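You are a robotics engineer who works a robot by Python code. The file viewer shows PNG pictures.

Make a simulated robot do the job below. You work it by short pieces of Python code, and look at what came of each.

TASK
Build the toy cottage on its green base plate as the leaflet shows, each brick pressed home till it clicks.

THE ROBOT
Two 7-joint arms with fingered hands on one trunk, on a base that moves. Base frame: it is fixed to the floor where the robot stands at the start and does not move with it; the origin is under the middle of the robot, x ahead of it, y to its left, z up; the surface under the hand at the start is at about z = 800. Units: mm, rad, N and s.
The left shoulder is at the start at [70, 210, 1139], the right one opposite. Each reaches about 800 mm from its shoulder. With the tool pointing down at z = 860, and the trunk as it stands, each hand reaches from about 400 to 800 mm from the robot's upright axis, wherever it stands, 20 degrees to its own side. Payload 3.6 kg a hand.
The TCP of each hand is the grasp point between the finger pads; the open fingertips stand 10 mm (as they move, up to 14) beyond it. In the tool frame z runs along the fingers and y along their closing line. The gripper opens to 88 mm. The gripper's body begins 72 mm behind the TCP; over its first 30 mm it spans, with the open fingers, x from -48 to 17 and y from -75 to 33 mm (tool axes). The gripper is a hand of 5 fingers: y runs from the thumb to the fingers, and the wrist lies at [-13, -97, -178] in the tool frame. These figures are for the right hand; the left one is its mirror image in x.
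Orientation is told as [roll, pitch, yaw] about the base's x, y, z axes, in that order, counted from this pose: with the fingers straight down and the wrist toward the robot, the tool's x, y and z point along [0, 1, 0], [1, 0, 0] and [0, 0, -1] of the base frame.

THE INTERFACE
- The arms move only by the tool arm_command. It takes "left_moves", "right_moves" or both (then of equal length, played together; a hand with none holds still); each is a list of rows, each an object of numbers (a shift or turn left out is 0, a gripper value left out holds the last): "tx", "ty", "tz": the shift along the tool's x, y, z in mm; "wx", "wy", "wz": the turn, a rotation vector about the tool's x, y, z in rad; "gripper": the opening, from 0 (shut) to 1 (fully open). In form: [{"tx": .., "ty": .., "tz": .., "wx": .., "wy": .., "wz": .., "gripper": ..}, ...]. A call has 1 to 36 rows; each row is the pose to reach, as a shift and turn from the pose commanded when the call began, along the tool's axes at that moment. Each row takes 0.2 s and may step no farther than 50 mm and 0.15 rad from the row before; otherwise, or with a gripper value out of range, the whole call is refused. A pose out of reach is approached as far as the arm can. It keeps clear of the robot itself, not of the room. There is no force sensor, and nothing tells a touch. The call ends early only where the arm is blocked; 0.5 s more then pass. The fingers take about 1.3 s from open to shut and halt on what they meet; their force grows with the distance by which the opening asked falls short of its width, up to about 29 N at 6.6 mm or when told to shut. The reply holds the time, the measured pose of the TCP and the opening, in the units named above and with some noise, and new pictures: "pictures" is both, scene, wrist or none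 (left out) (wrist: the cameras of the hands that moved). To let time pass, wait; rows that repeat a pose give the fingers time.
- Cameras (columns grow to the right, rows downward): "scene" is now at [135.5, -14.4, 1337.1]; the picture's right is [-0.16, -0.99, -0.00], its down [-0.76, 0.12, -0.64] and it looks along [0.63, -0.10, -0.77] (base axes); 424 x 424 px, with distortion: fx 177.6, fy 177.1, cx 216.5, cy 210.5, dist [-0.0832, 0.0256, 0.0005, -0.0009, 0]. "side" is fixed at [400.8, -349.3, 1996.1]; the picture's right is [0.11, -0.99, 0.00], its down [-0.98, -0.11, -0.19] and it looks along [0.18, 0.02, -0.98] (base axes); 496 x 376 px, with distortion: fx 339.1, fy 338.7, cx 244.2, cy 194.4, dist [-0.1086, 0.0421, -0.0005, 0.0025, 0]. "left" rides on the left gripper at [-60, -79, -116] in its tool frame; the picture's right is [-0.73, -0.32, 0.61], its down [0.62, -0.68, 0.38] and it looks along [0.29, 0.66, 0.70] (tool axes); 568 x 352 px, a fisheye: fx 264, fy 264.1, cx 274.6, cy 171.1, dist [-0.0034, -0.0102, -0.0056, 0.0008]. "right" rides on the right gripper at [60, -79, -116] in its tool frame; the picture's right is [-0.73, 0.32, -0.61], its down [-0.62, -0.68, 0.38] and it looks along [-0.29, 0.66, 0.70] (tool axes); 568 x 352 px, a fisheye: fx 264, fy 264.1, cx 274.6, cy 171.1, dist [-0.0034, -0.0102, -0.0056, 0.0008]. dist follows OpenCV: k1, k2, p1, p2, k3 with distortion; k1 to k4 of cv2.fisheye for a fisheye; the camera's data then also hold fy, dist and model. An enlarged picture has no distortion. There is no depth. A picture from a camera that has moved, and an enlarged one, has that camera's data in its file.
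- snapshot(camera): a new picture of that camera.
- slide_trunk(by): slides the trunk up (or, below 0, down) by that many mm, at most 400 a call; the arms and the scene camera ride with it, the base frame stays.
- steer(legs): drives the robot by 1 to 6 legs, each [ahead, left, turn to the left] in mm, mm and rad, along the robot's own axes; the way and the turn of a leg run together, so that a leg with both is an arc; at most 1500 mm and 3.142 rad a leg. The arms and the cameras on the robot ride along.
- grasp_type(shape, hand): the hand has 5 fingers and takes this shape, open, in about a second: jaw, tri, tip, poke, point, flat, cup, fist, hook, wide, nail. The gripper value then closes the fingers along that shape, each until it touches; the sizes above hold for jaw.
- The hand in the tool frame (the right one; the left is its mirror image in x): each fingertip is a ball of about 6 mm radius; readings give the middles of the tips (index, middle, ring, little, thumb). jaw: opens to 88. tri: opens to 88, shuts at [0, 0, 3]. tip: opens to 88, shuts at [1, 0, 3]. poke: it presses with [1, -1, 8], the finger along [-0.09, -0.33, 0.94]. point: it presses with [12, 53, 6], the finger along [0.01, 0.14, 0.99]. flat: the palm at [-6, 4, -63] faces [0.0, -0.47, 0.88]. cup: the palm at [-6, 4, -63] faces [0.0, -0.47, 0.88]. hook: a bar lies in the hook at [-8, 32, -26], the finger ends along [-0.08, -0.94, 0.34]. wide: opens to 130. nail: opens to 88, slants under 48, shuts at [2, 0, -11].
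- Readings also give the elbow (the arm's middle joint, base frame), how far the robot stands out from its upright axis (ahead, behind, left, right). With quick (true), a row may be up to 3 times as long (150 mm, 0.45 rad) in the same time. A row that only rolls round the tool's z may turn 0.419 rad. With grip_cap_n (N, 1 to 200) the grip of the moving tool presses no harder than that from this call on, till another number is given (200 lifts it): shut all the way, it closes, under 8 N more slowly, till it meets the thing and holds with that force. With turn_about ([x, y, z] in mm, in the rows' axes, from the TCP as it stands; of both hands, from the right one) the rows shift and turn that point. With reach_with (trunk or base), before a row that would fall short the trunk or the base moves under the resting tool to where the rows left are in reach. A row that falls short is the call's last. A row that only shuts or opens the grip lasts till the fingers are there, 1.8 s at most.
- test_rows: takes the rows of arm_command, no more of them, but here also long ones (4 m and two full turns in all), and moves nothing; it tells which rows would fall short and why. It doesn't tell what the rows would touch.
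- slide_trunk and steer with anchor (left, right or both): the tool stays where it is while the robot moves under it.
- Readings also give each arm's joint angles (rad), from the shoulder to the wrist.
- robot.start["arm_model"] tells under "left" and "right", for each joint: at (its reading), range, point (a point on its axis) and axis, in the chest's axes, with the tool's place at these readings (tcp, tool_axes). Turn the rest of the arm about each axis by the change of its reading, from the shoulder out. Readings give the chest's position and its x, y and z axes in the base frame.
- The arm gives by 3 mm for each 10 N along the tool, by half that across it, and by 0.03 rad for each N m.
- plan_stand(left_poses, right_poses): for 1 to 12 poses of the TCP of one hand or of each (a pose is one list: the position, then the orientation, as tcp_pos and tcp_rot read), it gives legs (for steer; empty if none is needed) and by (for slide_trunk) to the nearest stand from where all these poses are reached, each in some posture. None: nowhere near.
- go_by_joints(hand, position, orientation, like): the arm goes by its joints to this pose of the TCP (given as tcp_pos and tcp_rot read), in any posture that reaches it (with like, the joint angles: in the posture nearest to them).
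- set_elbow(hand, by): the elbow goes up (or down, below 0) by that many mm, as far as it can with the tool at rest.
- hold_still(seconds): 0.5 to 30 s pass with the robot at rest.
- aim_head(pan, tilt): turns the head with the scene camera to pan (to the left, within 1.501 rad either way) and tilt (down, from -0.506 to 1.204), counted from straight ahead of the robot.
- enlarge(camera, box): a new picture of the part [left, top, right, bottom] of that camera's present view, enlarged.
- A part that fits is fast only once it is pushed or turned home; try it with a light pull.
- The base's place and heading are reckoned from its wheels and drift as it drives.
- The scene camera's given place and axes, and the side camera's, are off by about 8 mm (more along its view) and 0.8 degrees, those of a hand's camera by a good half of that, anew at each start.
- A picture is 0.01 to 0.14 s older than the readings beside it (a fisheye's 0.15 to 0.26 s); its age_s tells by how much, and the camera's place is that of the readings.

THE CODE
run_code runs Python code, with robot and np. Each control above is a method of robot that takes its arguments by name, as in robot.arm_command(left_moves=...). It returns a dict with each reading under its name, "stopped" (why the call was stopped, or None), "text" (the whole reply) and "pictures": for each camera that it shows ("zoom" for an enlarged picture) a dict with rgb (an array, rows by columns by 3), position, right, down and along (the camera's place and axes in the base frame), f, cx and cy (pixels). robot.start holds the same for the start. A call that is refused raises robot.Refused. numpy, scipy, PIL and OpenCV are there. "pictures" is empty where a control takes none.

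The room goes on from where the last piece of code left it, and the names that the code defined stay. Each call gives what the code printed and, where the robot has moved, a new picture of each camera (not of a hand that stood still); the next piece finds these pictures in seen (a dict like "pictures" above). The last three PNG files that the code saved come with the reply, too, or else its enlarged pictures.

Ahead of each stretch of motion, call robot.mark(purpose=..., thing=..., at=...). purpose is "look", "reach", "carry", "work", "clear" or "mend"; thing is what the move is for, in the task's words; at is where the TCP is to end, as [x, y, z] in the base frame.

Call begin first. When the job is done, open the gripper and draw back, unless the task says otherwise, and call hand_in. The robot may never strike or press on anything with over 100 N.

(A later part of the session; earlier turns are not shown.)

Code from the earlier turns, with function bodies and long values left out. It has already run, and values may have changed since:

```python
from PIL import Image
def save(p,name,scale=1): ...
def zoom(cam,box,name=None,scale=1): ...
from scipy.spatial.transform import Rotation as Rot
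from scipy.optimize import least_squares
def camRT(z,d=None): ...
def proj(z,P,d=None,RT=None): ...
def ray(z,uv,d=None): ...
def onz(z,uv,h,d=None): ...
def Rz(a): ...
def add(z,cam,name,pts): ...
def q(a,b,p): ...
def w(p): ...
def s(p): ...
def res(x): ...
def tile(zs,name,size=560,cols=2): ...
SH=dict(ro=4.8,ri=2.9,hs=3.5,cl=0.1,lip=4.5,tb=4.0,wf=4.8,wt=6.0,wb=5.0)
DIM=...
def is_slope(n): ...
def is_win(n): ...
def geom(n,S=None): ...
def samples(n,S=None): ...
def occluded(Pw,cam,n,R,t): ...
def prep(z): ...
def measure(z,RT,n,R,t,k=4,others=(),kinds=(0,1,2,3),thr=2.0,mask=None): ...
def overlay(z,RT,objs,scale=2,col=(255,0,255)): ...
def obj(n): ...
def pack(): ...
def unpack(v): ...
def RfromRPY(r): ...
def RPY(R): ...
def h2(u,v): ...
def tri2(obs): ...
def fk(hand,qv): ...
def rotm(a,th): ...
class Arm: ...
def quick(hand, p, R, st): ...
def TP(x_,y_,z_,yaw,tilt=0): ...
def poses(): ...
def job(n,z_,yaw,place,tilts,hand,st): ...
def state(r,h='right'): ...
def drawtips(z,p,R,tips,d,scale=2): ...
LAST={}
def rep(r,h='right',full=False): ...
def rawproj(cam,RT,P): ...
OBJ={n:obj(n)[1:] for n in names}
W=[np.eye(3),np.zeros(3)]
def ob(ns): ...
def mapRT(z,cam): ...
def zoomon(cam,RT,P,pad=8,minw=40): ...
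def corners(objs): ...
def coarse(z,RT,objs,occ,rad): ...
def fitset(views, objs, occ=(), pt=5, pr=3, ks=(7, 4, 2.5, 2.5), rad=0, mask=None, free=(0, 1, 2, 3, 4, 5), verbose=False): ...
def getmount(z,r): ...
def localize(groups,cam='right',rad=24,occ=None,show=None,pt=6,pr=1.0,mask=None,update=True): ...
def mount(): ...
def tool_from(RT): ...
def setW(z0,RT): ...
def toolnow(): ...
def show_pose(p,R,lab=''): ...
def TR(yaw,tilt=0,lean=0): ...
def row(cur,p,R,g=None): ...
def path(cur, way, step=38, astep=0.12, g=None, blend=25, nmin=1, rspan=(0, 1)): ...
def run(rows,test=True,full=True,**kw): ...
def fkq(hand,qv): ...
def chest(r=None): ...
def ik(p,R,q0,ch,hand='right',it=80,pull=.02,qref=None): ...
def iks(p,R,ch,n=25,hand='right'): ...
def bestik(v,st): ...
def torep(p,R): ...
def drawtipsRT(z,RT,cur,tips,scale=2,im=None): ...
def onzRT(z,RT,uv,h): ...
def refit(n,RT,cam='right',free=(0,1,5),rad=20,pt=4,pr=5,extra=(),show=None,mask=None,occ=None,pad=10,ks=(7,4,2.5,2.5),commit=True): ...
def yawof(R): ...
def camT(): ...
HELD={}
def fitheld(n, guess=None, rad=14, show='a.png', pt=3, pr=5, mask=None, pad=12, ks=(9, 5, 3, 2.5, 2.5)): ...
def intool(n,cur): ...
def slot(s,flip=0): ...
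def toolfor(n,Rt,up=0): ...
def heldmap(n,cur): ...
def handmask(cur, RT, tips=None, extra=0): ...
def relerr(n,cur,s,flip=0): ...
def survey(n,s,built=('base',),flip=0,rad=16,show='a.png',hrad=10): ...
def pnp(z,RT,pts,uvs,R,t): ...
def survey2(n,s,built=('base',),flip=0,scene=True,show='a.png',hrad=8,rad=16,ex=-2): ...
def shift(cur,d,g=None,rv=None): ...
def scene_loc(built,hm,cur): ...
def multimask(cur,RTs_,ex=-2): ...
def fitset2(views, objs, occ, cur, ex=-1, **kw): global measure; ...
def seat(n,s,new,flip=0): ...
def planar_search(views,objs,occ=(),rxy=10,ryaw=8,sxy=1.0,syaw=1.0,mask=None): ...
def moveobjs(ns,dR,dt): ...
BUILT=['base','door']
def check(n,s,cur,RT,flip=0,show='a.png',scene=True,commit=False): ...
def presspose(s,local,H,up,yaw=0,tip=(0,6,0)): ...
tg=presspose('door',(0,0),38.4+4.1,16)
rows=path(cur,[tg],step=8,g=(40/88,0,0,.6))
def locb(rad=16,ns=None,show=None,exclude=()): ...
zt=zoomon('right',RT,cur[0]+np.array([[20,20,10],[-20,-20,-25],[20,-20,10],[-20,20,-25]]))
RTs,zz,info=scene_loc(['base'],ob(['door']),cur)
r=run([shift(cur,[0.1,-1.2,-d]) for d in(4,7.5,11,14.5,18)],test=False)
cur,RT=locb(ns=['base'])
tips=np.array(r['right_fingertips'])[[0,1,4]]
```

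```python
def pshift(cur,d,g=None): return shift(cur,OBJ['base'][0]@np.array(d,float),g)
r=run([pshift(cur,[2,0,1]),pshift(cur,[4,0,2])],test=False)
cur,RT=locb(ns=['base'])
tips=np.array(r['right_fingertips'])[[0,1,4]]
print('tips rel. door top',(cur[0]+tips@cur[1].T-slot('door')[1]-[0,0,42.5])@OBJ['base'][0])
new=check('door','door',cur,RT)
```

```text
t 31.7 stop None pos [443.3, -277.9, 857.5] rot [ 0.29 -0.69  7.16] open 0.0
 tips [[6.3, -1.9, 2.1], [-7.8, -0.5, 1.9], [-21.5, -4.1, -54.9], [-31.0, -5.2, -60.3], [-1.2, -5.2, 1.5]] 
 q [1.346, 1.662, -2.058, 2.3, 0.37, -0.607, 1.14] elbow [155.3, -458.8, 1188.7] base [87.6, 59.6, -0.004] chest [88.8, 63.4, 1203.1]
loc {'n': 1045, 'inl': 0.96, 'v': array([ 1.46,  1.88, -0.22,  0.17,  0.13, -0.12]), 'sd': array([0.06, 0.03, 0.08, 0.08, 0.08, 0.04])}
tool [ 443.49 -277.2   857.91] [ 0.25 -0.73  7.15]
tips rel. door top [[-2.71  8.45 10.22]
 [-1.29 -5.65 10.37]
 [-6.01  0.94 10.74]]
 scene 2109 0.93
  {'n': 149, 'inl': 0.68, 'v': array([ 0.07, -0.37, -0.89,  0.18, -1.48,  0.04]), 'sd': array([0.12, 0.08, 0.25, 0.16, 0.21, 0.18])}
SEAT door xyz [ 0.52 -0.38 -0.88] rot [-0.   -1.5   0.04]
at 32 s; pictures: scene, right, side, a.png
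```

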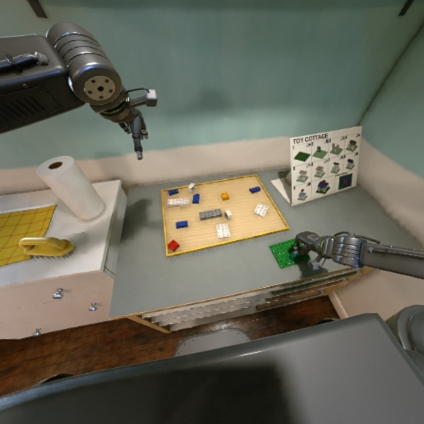

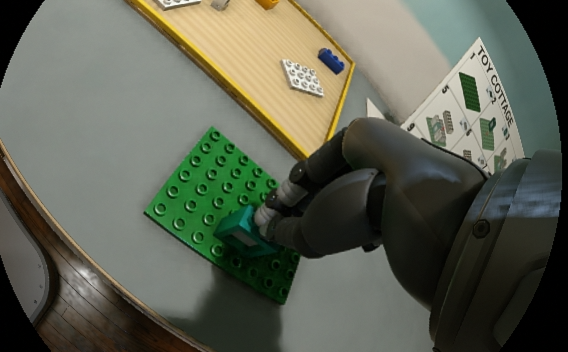

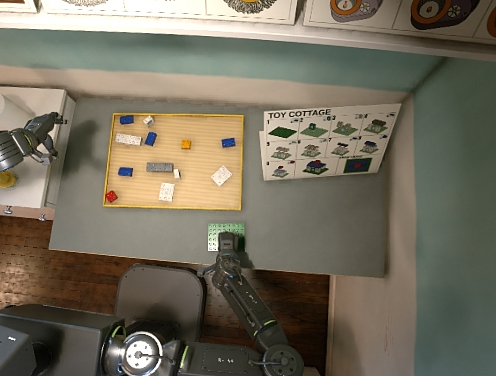

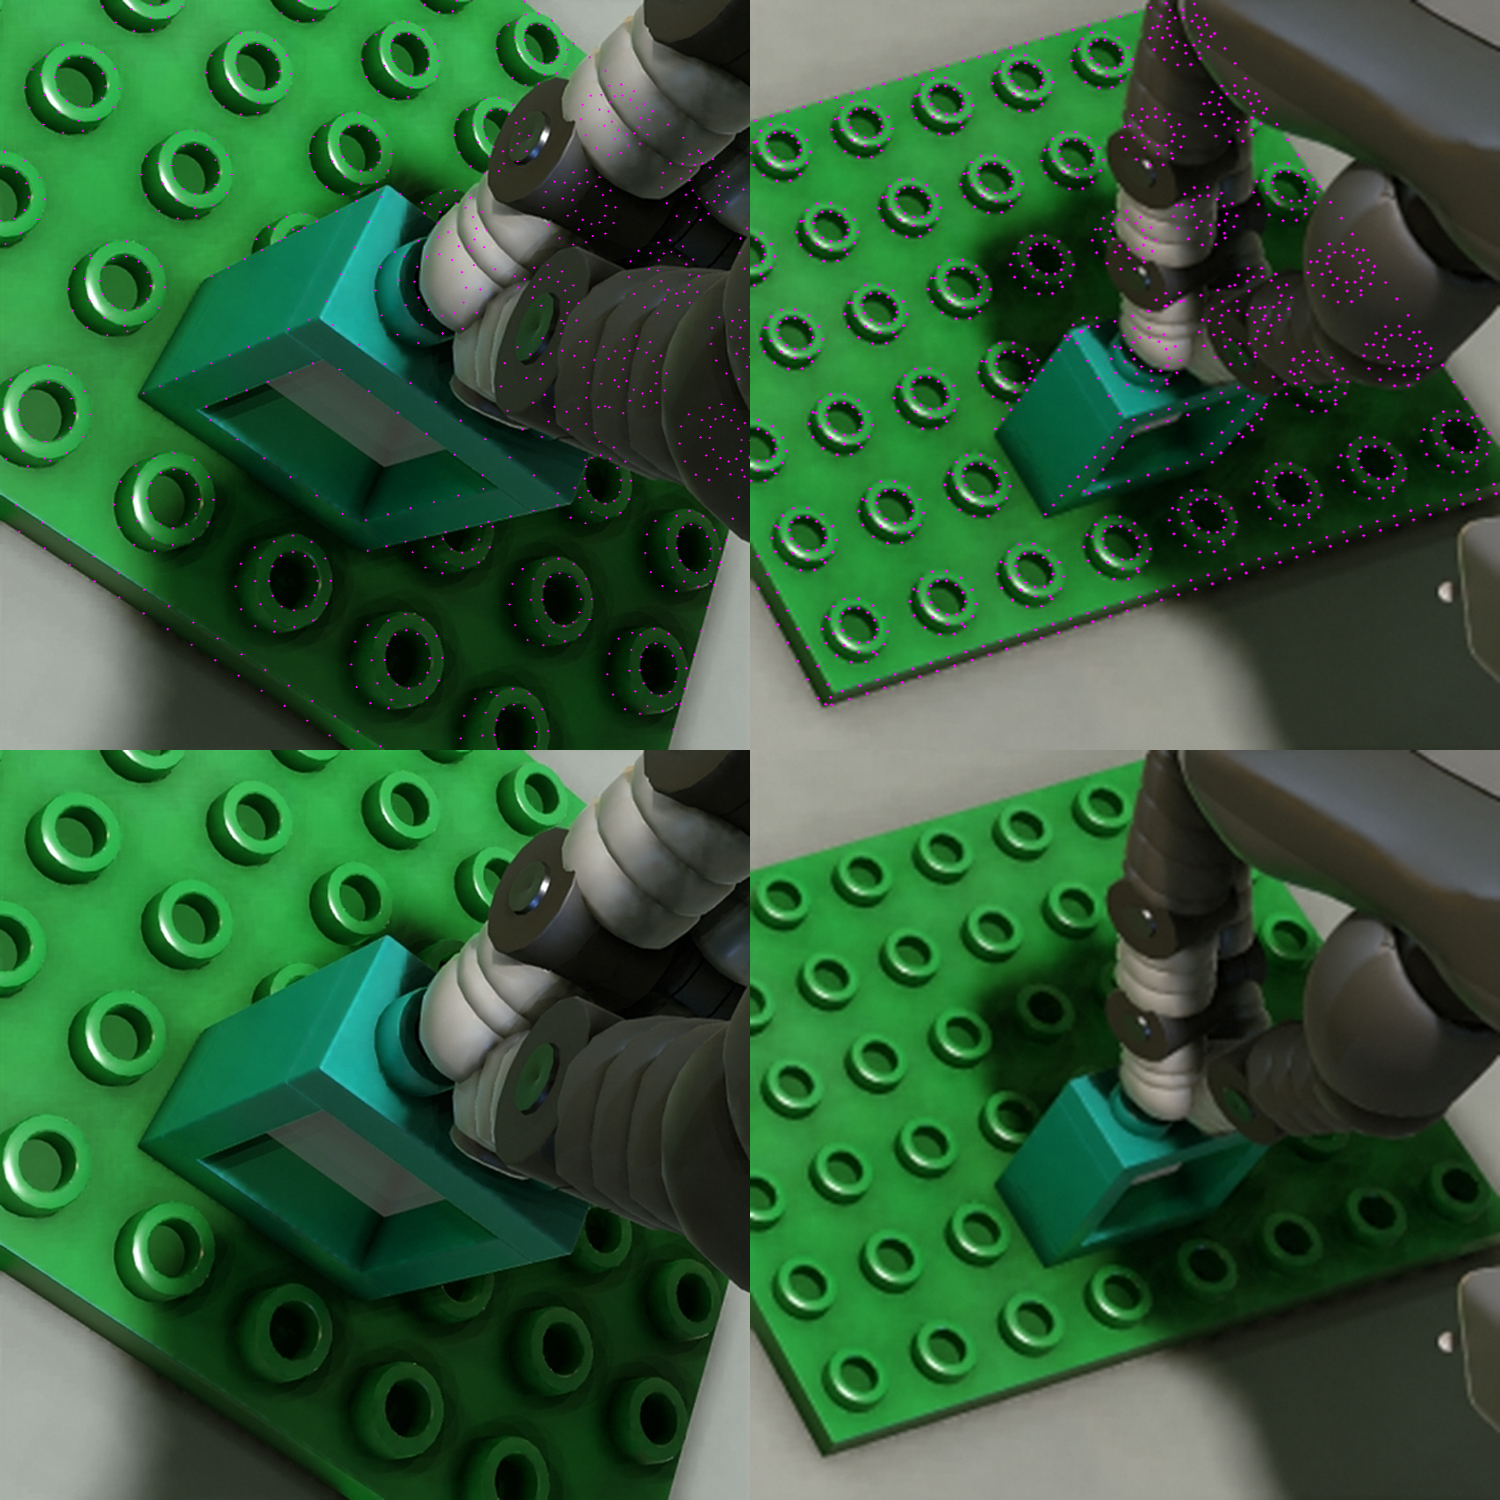

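```python
rows=[pshift(cur,[2.5,0,0]),pshift(cur,[2.5,0,0]),pshift(cur,[0.5,0,4]),pshift(cur,[-2,0,8]),pshift(cur,[-4,0,12]),pshift(cur,[-4,0,22]),pshift(cur,[-4,0,36])]
r=run(rows,test=False)
cur,RT=locb(ns=['base'])
new=check('door','door',cur,RT)
```

```text
t 33.6 stop None pos [436.9, -280.2, 881.9] rot [0.34 0.   6.93] open 0.0
 tips [[6.5, 0.9, 3.1], [-8.5, 0.1, 2.2], [-21.5, -4.1, -54.9], [-31.0, -5.2, -60.3], [0.5, -3.7, 0.9]] 
 q [1.34, 1.735, -1.972, 2.372, 0.515, -0.653, 1.009] elbow [132.5, -457.5, 1198.1] base [87.6, 59.6, -0.004] chest [92.0, 60.3, 1203.6]
loc {'n': 1127, 'inl': 0.95, 'v': array([-1.69, -0.91,  1.52, -0.04, -0.07, -0.02]), 'sd': array([0.06, 0.03, 0.09, 0.09, 0.08, 0.04])}
tool [ 438.67 -279.11  880.36] [ 0.31 -0.15  7.01]
 scene 2319 0.93
  {'n': 282, 'inl': 0.85, 'v': array([-0.12,  0.02,  0.49, -0.16, -0.27,  0.33]), 'sd': array([0.07, 0.05, 0.16, 0.1 , 0.09, 0.13])}
SEAT door xyz [-0.04 -0.03  0.49] rot [-0.19 -0.25  0.33]
at 34 s; pictures: scene, right, side, a.png
```

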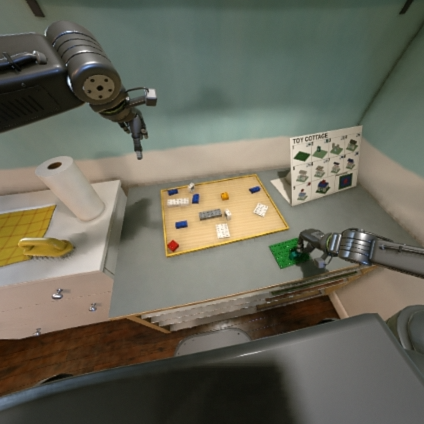

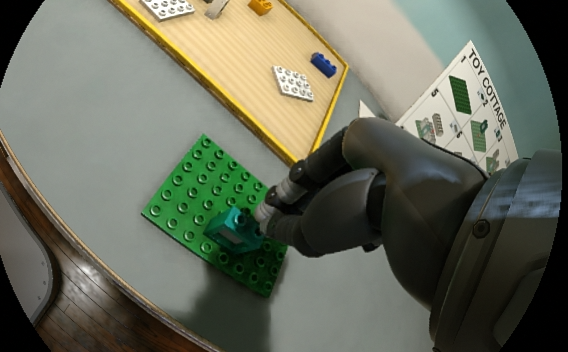

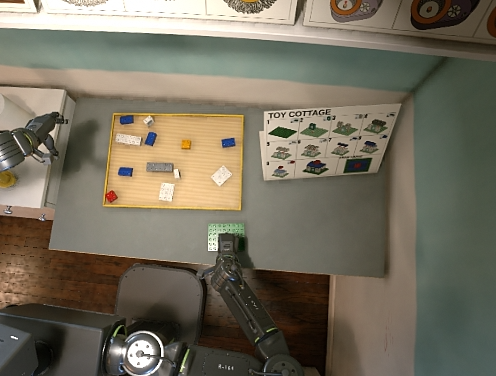

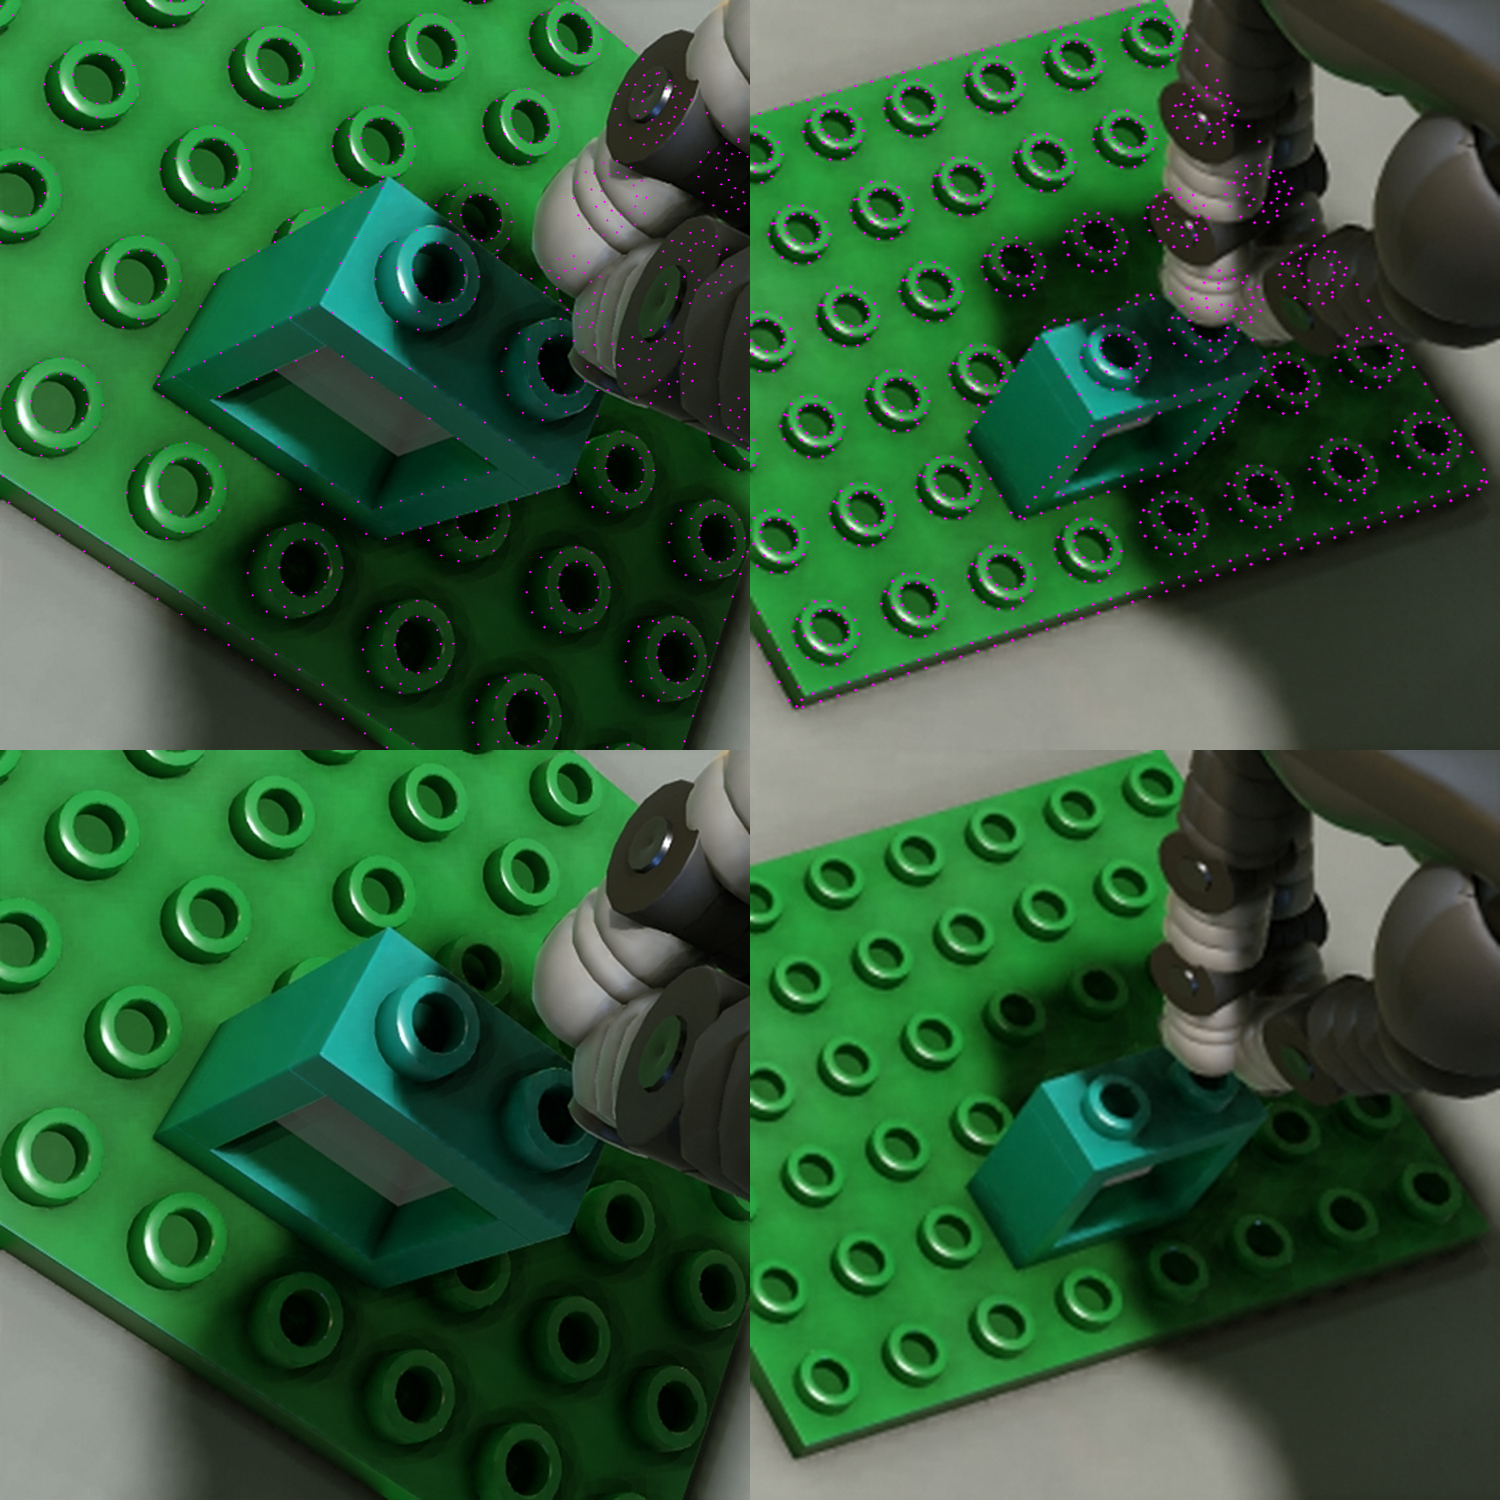

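```python
pts=lambda c,a,b,h: OBJ['base'][1]+ (np.array([[c[0]+i*a,c[1]+j*b,k] for i in(-1,1) for j in(-1,1) for k in(0,h)]))@OBJ['base'][0].T
vs=[(zoomon('right',RT,pts(c,20,22,10),pad=3),RT) for c in[(-28,44),(24,44),(-36,0),(-36,-40),(20,8)]]+[(zoomon('right',RT,corners(ob(['door'])),pad=6),RT)]
SH0=dict(SH); hmk=handmask(cur,RT,extra=1)
def shapefit(vs,ns,keys,free_obj,Hn=None):
    x_=np.zeros(6*len(ns)+len(keys)+1); base0={n:OBJ[n] for n in ns}; S_=dict(SH); D0=dict(DIM)
    def app(v):
        for i,k in enumerate(keys): SH[k]=S_[k]+v[6*len(ns)+i]
        if Hn: DIM[Hn]=D0[Hn][:2]+(D0[Hn][2]+v[-1],)
        return {n:(Rot.from_rotvec(v[6*i+3:6*i+6]).as_matrix()@base0[n][0],base0[n][1]+v[6*i:6*i+3]-([0,0,SH['tb']-S_['tb']] if n=='base' else np.zeros(3))) for i,n in enumerate(ns)}
    for k in(6,4,3,3):
        P=app(x_); M=[]
        for z,RT_ in vs:
            for n in ns:
                idx,m,nv,wt=measure(z,RT_,n,*P[n],k,[(o,)+P[o] for o in ns if o!=n],mask=hmk)
                if len(idx): M.append((z,RT_,n,idx,m,nv,wt))
        def f(v):
            P=app(v); Pw={n:samples(n)[0]@P[n][0].T+P[n][1] for n in ns}
            r=np.concatenate([((proj(z,Pw[n][idx],RT=RT_)-m)*nv).sum(1)*wt/0.8 for z,RT_,n,idx,m,nv,wt in M]); return np.r_[np.sign(r)*np.sqrt(np.log1p(r*r)),v[-1]*.1]
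        x_=least_squares(f,x_,x_scale='jac',max_nfev=15).x
    P=app(x_); out=dict(SH); H=DIM[Hn][2] if Hn else None
    rel={n:(P['base'][0].T@(P[n][1]-P['base'][1])-[0,0,SH['tb']]) for n in ns if n!='base'}
    SH.update(S_); DIM.update(D0); return out,H,rel
o,H,rel=shapefit(vs,['base','door'],['ro','ri','hs','cl','tb','wf','wt','wb'],None,'door'); print({k:round(float(v),2) for k,v in o.items()},H,rel)
o,H,rel=shapefit(vs,['base','door'],['ro','ri','hs','cl','tb','wf','wt','wb'],None); print({k:round(float(v),2) for k,v in o.items()},H,rel)
tile([vs[0][0],vs[2][0]],'a.png',800)
```

```text
{'ro': 4.61, 'ri': 2.94, 'hs': 4.21, 'cl': 0.25, 'lip': 7.05, 'tb': 6.01, 'wf': 4.71, 'wt': 6.06, 'wb': 5.38} 38.03967522358401 {'door': array([-23.56,  -0.29,   0.13])}
{'ro': 4.61, 'ri': 2.94, 'hs': 4.21, 'cl': 0.25, 'lip': 7.05, 'tb': 6.02, 'wf': 4.71, 'wt': 6.0, 'wb': 6.09} None {'door': array([-23.77,  -0.12,  -0.19])}
at 34 s; pictures: a.png
```

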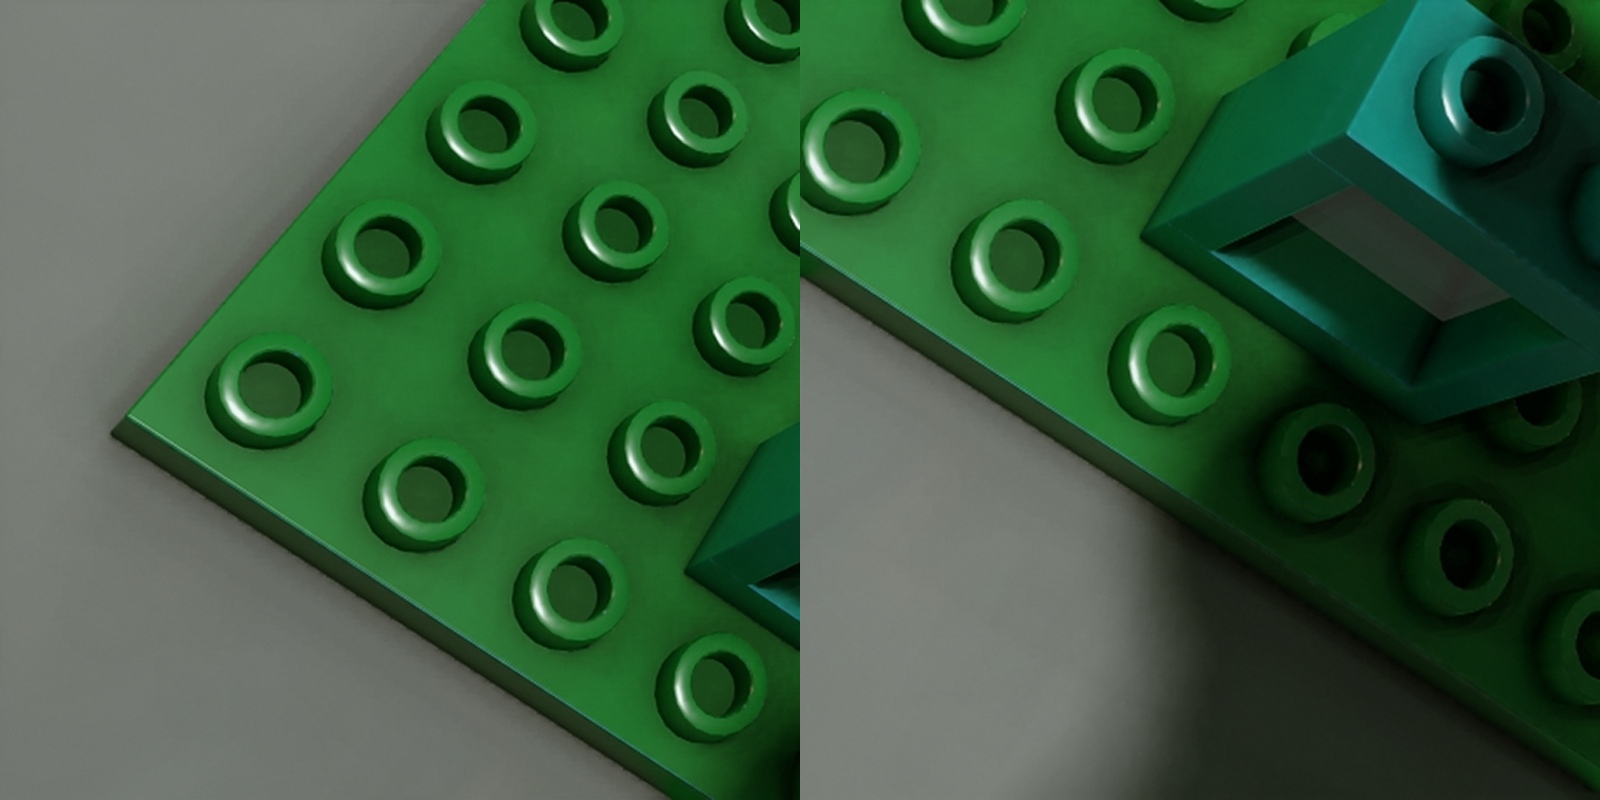

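```python
OBJ['base']=(OBJ['base'][0],OBJ['base'][1]-[0,0,0.3+0.1]); SH.update(ro=4.62,ri=2.94,hs=4.22,cl=0.25,tb=6.0,wf=4.72,wt=6.0,wb=6.0); OBJ['door']=slot('door')
def grasp(n,rel,pt_local,pt_tool,tilt=0,lean=0):
    R_,t_=OBJ[n]; R=TR(yawof(R_)+rel,tilt,lean); return t_+R_@np.array(pt_local,float)-R@np.array(pt_tool,float),R
for rel in(0,180):
    tg=grasp('win1',rel,(0,0,38.4),(1.8,0,4.5)); hov=tg[0]+[0,0,18]
    rows=path(cur,[cur[0]+[10,10,25],hov+[0,0,25],(hov,tg[1])],step=36,blend=30,g=(0,32/88,.1,.6),rspan=(0,.9))
    print(rel,len(rows),robot.test_rows(right_moves=rows+[row(cur,*tg)])['text'][:330])
```

```text
0 17 every row is in reach
right fingertips at the last pose, as now bent (base frame): [[671.0, -80.0, 841.0], [658.0, -83.0, 842.0], [644.0, -83.0, 899.0], [635.0, -85.0, 904.0], [665.0, -78.0, 843.0]]
180 21 every row is in reach
right fingertips at the last pose, as now bent (base frame): [[663.0, -80.0, 841.0], [677.0, -77.0, 842.0], [690.0, -77.0, 899.0], [700.0, -75.0, 904.0], [670.0, -82.0, 843.0]]
at 34 s; pictures: scene, side
```

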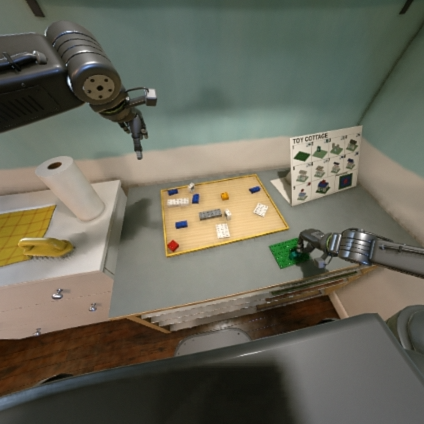

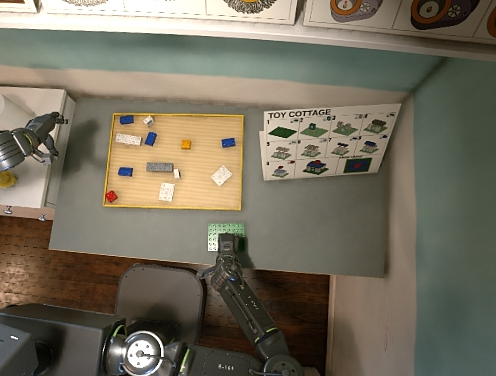

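```python
tg=grasp('win1',0,(0,0,38.4),(1.8,0,4.5)); hov=tg[0]+[0,0,16]
robot.mark(purpose='reach',thing='white window brick',at=tg[0].tolist())
rows=path(cur,[cur[0]+[10,10,25],hov+[0,0,25],(hov,tg[1])],step=36,blend=30,g=(0,32/88,.1,.6),rspan=(0,.9))
r=run(rows,test=False,grip_cap_n=200)
def tray_look(n,groups,show='a.png',rad=24):
    z0=robot.snapshot(camera='right')['pictures']['right']; RT=mapRT(z0,'right'); c0=tool_from(RT)
    RT,zs,z0=localize(groups,rad=rad,mask=handmask(c0,RT)); setW(z0,RT); cur=tool_from(RT); show_pose(*cur,'tool')
    z,_=refit(n,RT,mask=handmask(cur,RT),rad=14)
    tips=np.array(LAST['r']['right_fingertips'])[[0,1,4]]
    zt=zoomon('right',RT,np.vstack([corners(ob([n])),cur[0]+tips@cur[1].T]),pad=14)
    Image.fromarray(drawtipsRT(zt,RT,cur,tips+[1.8,0,3.5],im=overlay(zt,RT,ob(list(OBJ))))).resize((850,850),Image.LANCZOS).save(show)
    return cur,RT
cur,RT=tray_look('win1',[['grey'],['plB'],['orange']])
print('W',W[1]+W[0]@cur[0]-cur[0])
```

```text
t 38.2 stop None pos [666.3, -78.9, 859.5] rot [ -0.34  -0.23 -72.08] open 31.8
 tips [[7.9, 21.7, 3.4], [-6.7, 21.8, 3.1], [-20.9, -6.0, -46.8], [-29.5, -7.2, -52.5], [0.1, -21.1, 1.7]] 
 q [1.644, 0.147, -2.292, 1.269, 1.405, -1.395, 2.447] elbow [464.7, -174.6, 1205.8] base [87.6, 59.6, -0.004] chest [93.2, 62.9, 1202.5]
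loc {'n': 868, 'inl': 0.87, 'v': array([-2.21, -0.68, -0.78,  0.13, -0.17,  0.1 ]), 'sd': array([0.02, 0.03, 0.05, 0.03, 0.06, 0.01])}
tool [668.12 -76.06 860.84] [ -0.31  -0.2  -72.07]
win1 [668.25 -77.19 802.68] [  0.     0.   -72.19] {'n': 134, 'inl': 0.73, 'v': array([-0.27, -0.17,  0.  ,  0.  ,  0.  ,  0.06]), 'sd': array([0.03, 0.03, 0.  , 0.  , 0.  , 0.17])}
W [ 2.55  3.53 -0.73]
at 38 s; pictures: scene, right, side, a.png
```

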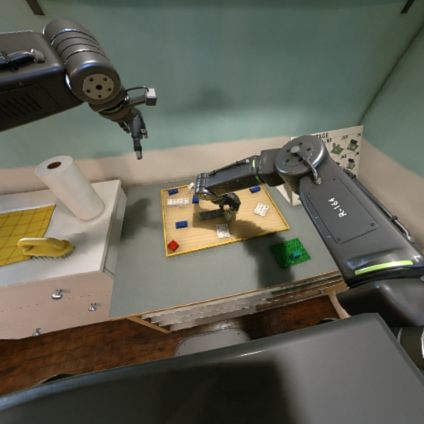

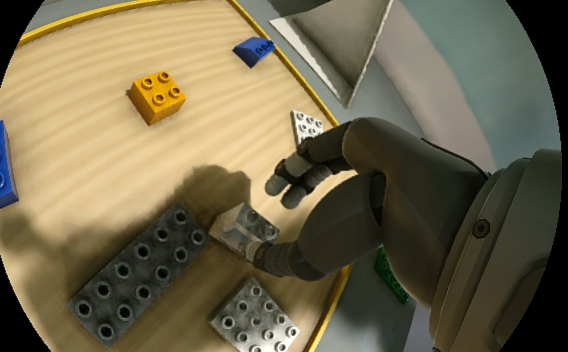

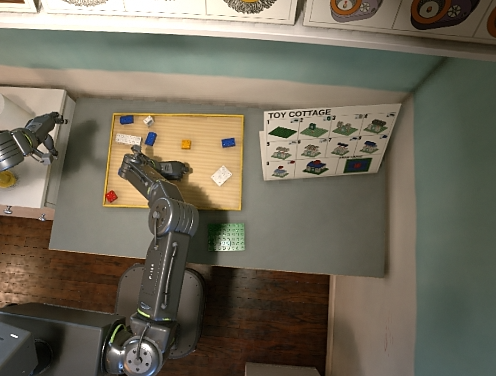

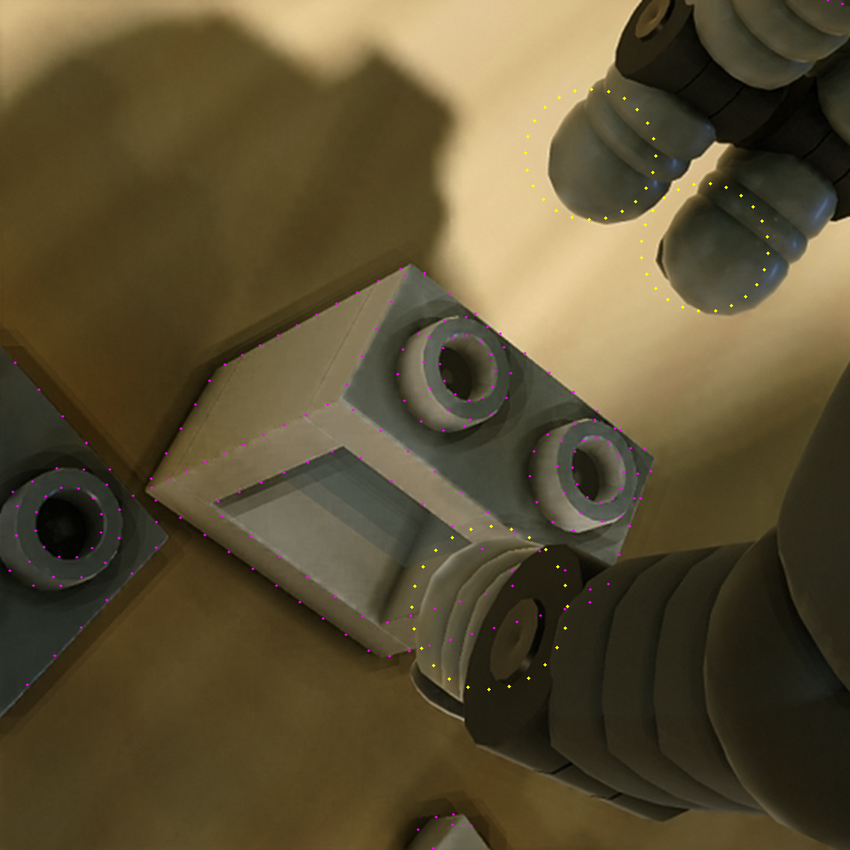

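```python
tg=grasp('win1',0,(0,0,38.4),(0.8,0.3,4.3))
rows=path(cur,[tg],step=7,g=(32/88,26/88,0,1))
r=run(rows,test=False,full=False)
cur,RT=tray_look('win1',[['grey'],['plB'],['orange']],rad=12)
print('top in tool',(OBJ['win1'][1]+[0,0,38.4]-cur[0])@cur[1])
```

```text
t 39.4 stop None pos [666.4, -81.9, 845.1] rot [ -0.06   0.4  -72.14] open 26.4
loc {'n': 912, 'inl': 0.88, 'v': array([ 0.55, -0.88, -0.51, -0.1 ,  0.01,  0.01]), 'sd': array([0.02, 0.02, 0.04, 0.03, 0.05, 0.01])}
tool [667.19 -79.23 845.92] [ -0.15   0.29 -72.07]
win1 [668.38 -77.43 802.68] [  0.     0.   -72.13] {'n': 127, 'inl': 0.76, 'v': array([ 0.13, -0.24,  0.  ,  0.  ,  0.  ,  0.06]), 'sd': array([0.03, 0.03, 0.  , 0.  , 0.  , 0.16])}
top in tool [ 1.7  -1.31  4.84]
at 39 s; pictures: scene, right, side, a.png
```

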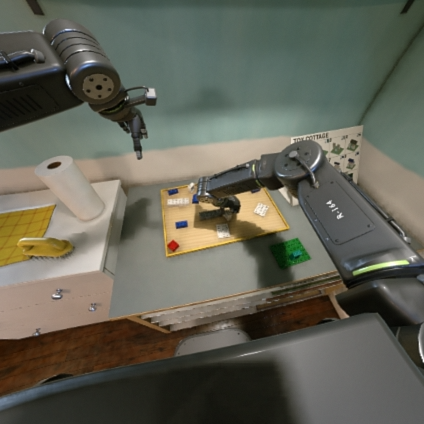

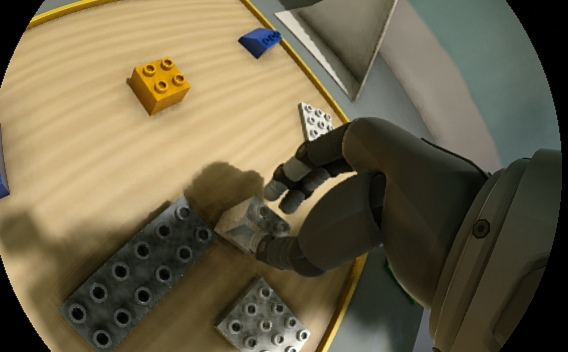

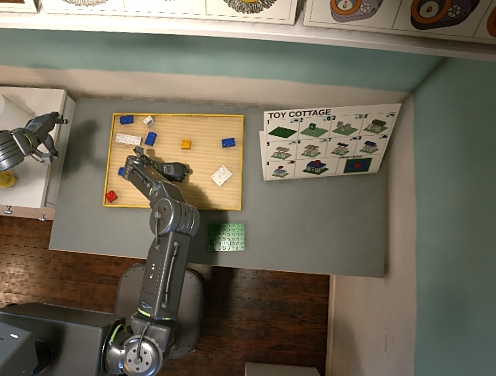

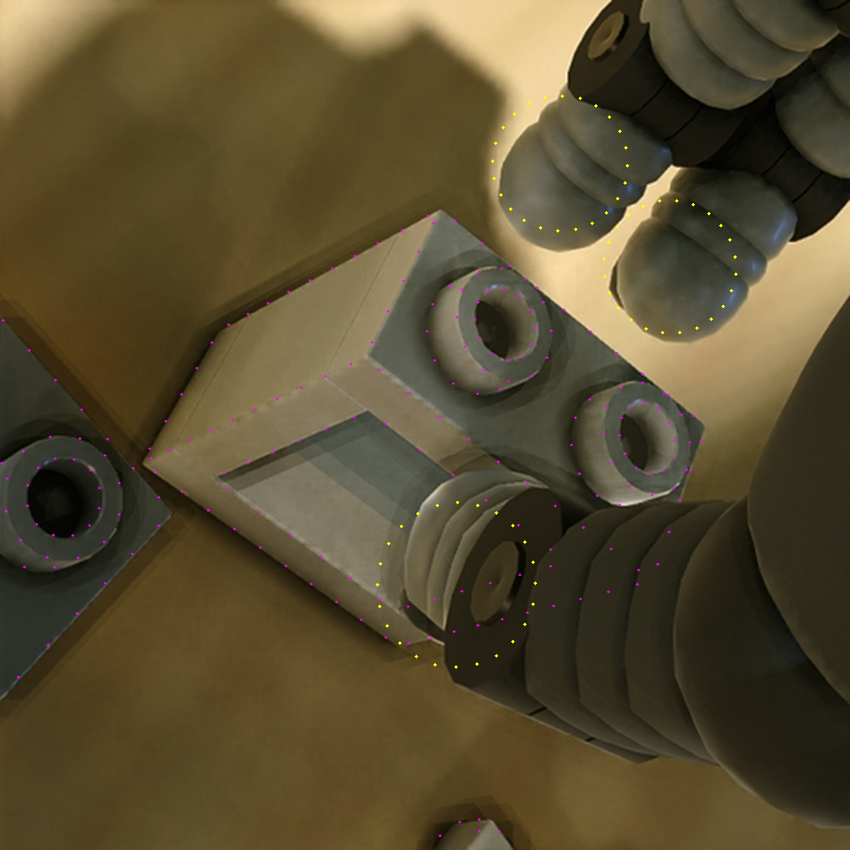

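```python
r=run([dict(tx=.7,ty=-1.2,tz=.5),dict(tx=.7,ty=-1.2,tz=.5,gripper=0)],test=False,grip_cap_n=10)
TM=lambda ex=-2: handmask((np.zeros(3),np.eye(3)),camT(),extra=ex)
Rh,th=intool('win1',cur); z=fitheld('win1',(Rh,th-[.7,-1.2,.5]),rad=24,mask=TM())
print('top in tool',HELD['win1'][1]+HELD['win1'][0]@[0,0,38.4])
```

```text
t 41.2 stop None pos [666.8, -79.8, 845.5] rot [ -0.06   0.4  -72.14] open 11.7
 tips [[7.1, 10.9, 3.3], [-8.3, 11.6, 3.2], [-20.0, -5.9, -51.5], [-30.1, -6.1, -56.3], [0.3, -12.4, 2.3]] 
 q [1.607, 0.143, -2.293, 1.243, 1.386, -1.372, 2.45] elbow [466.7, -172.6, 1196.0] base [87.6, 59.6, -0.004] chest [93.3, 62.9, 1202.5]
held win1 t [ 0.77 -0.37 42.01] zaxis [-0.001, 0.029, -1.0] {'n': 130, 'inl': 0.8, 'v': array([-0.3 ,  0.21, -0.72,  1.98, -0.11,  2.49]), 'sd': array([0.1 , 0.15, 0.25, 0.14, 0.11, 0.18])}
top in tool [0.73 0.76 3.62]
at 41 s; pictures: scene, right, side, a.png
```

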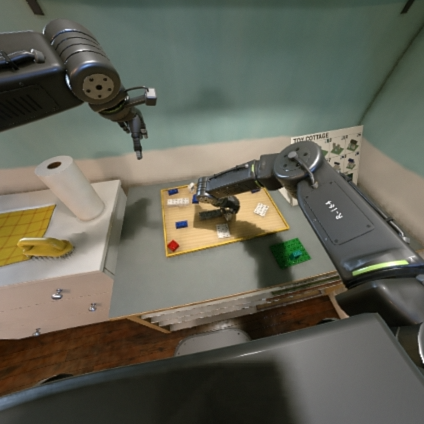

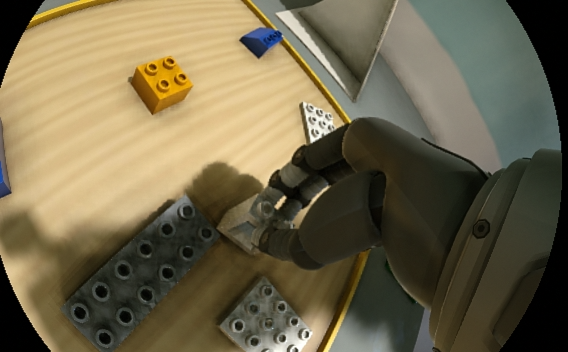

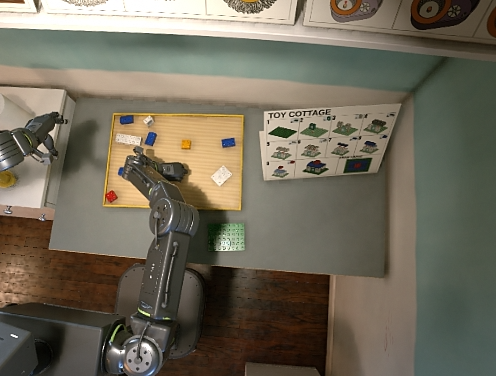

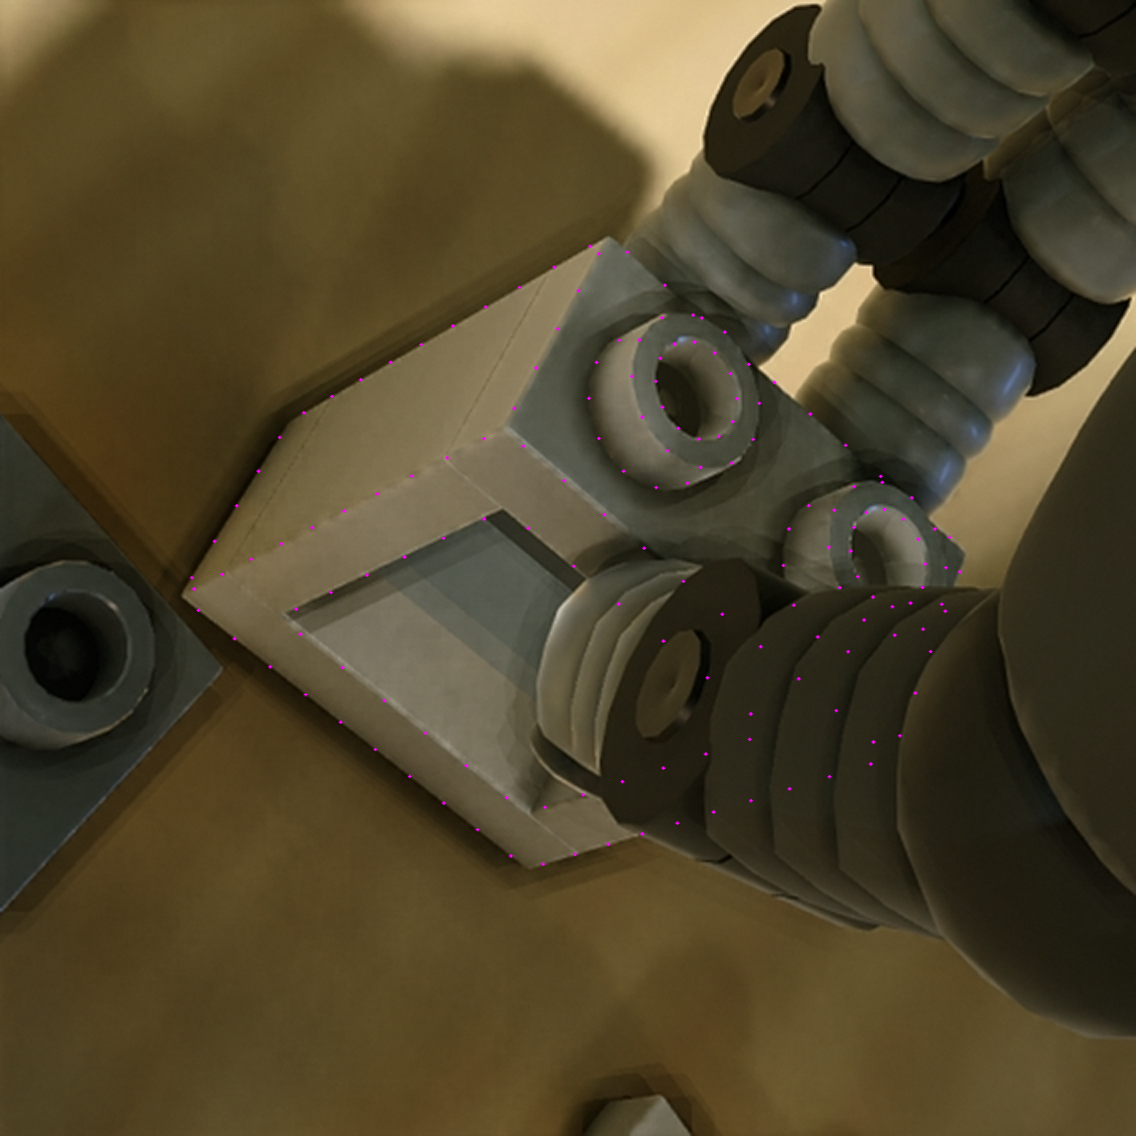

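```python
cur=toolnow(); del OBJ['win1']
def at(n,s,d,flip=0):
    p,R=toolfor(n,slot(s,flip)); return p+OBJ['base'][0]@np.array(d,float),R
tg=at('win1','winR',(0,-6,12))
robot.mark(purpose='carry',thing='white window brick',at=at('win1','winR',(0,0,0))[0].tolist())
rows=path(cur,[cur[0]+[0,0,58],tg[0]+[6,-6,42],tg],step=32,blend=28,rspan=(.08,.85))
r=run(rows)
zh=fitheld('win1',rad=30,mask=TM(),show='a.png')
print('top in tool',HELD['win1'][1]+HELD['win1'][0]@[0,0,38.4])
```

```text
test: every row is in reach
right fingertips at the last pose, as now bent (base frame): [[455.0, -313.0, 853.0], [457.0, -328.0, 853.0], [440.0, -342.0, 906.0], [441.0, -352.0, 911.0], [433.0, -322.0, 853.0]]
t 46.7 stop None pos [445.4, -322.5, 854.2] rot [-0.4  -1.89  9.34] open 12.7
 tips [[6.8, 10.4, 2.5], [-8.2, 9.8, 2.8], [-21.4, -4.8, -55.3], [-31.4, -5.0, -59.2], [-1.0, -13.0, 1.6]] 
 q [1.644, 1.778, -2.302, 2.199, 0.59, -0.478, 0.782] elbow [116.3, -453.9, 1182.5] base [87.6, 59.6, -0.004] chest [91.2, 60.2, 1204.4]
held win1 t [ 0.57 -1.22 41.75] zaxis [-0.018, 0.031, -0.999] {'n': 131, 'inl': 0.82, 'v': array([-0.52, -0.82, -0.25,  0.08,  1.02, -2.28]), 'sd': array([0.1 , 0.13, 0.23, 0.12, 0.11, 0.18])}
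top in tool [-0.11 -0.03  3.38]
at 47 s; pictures: scene, right, side, a.png
```

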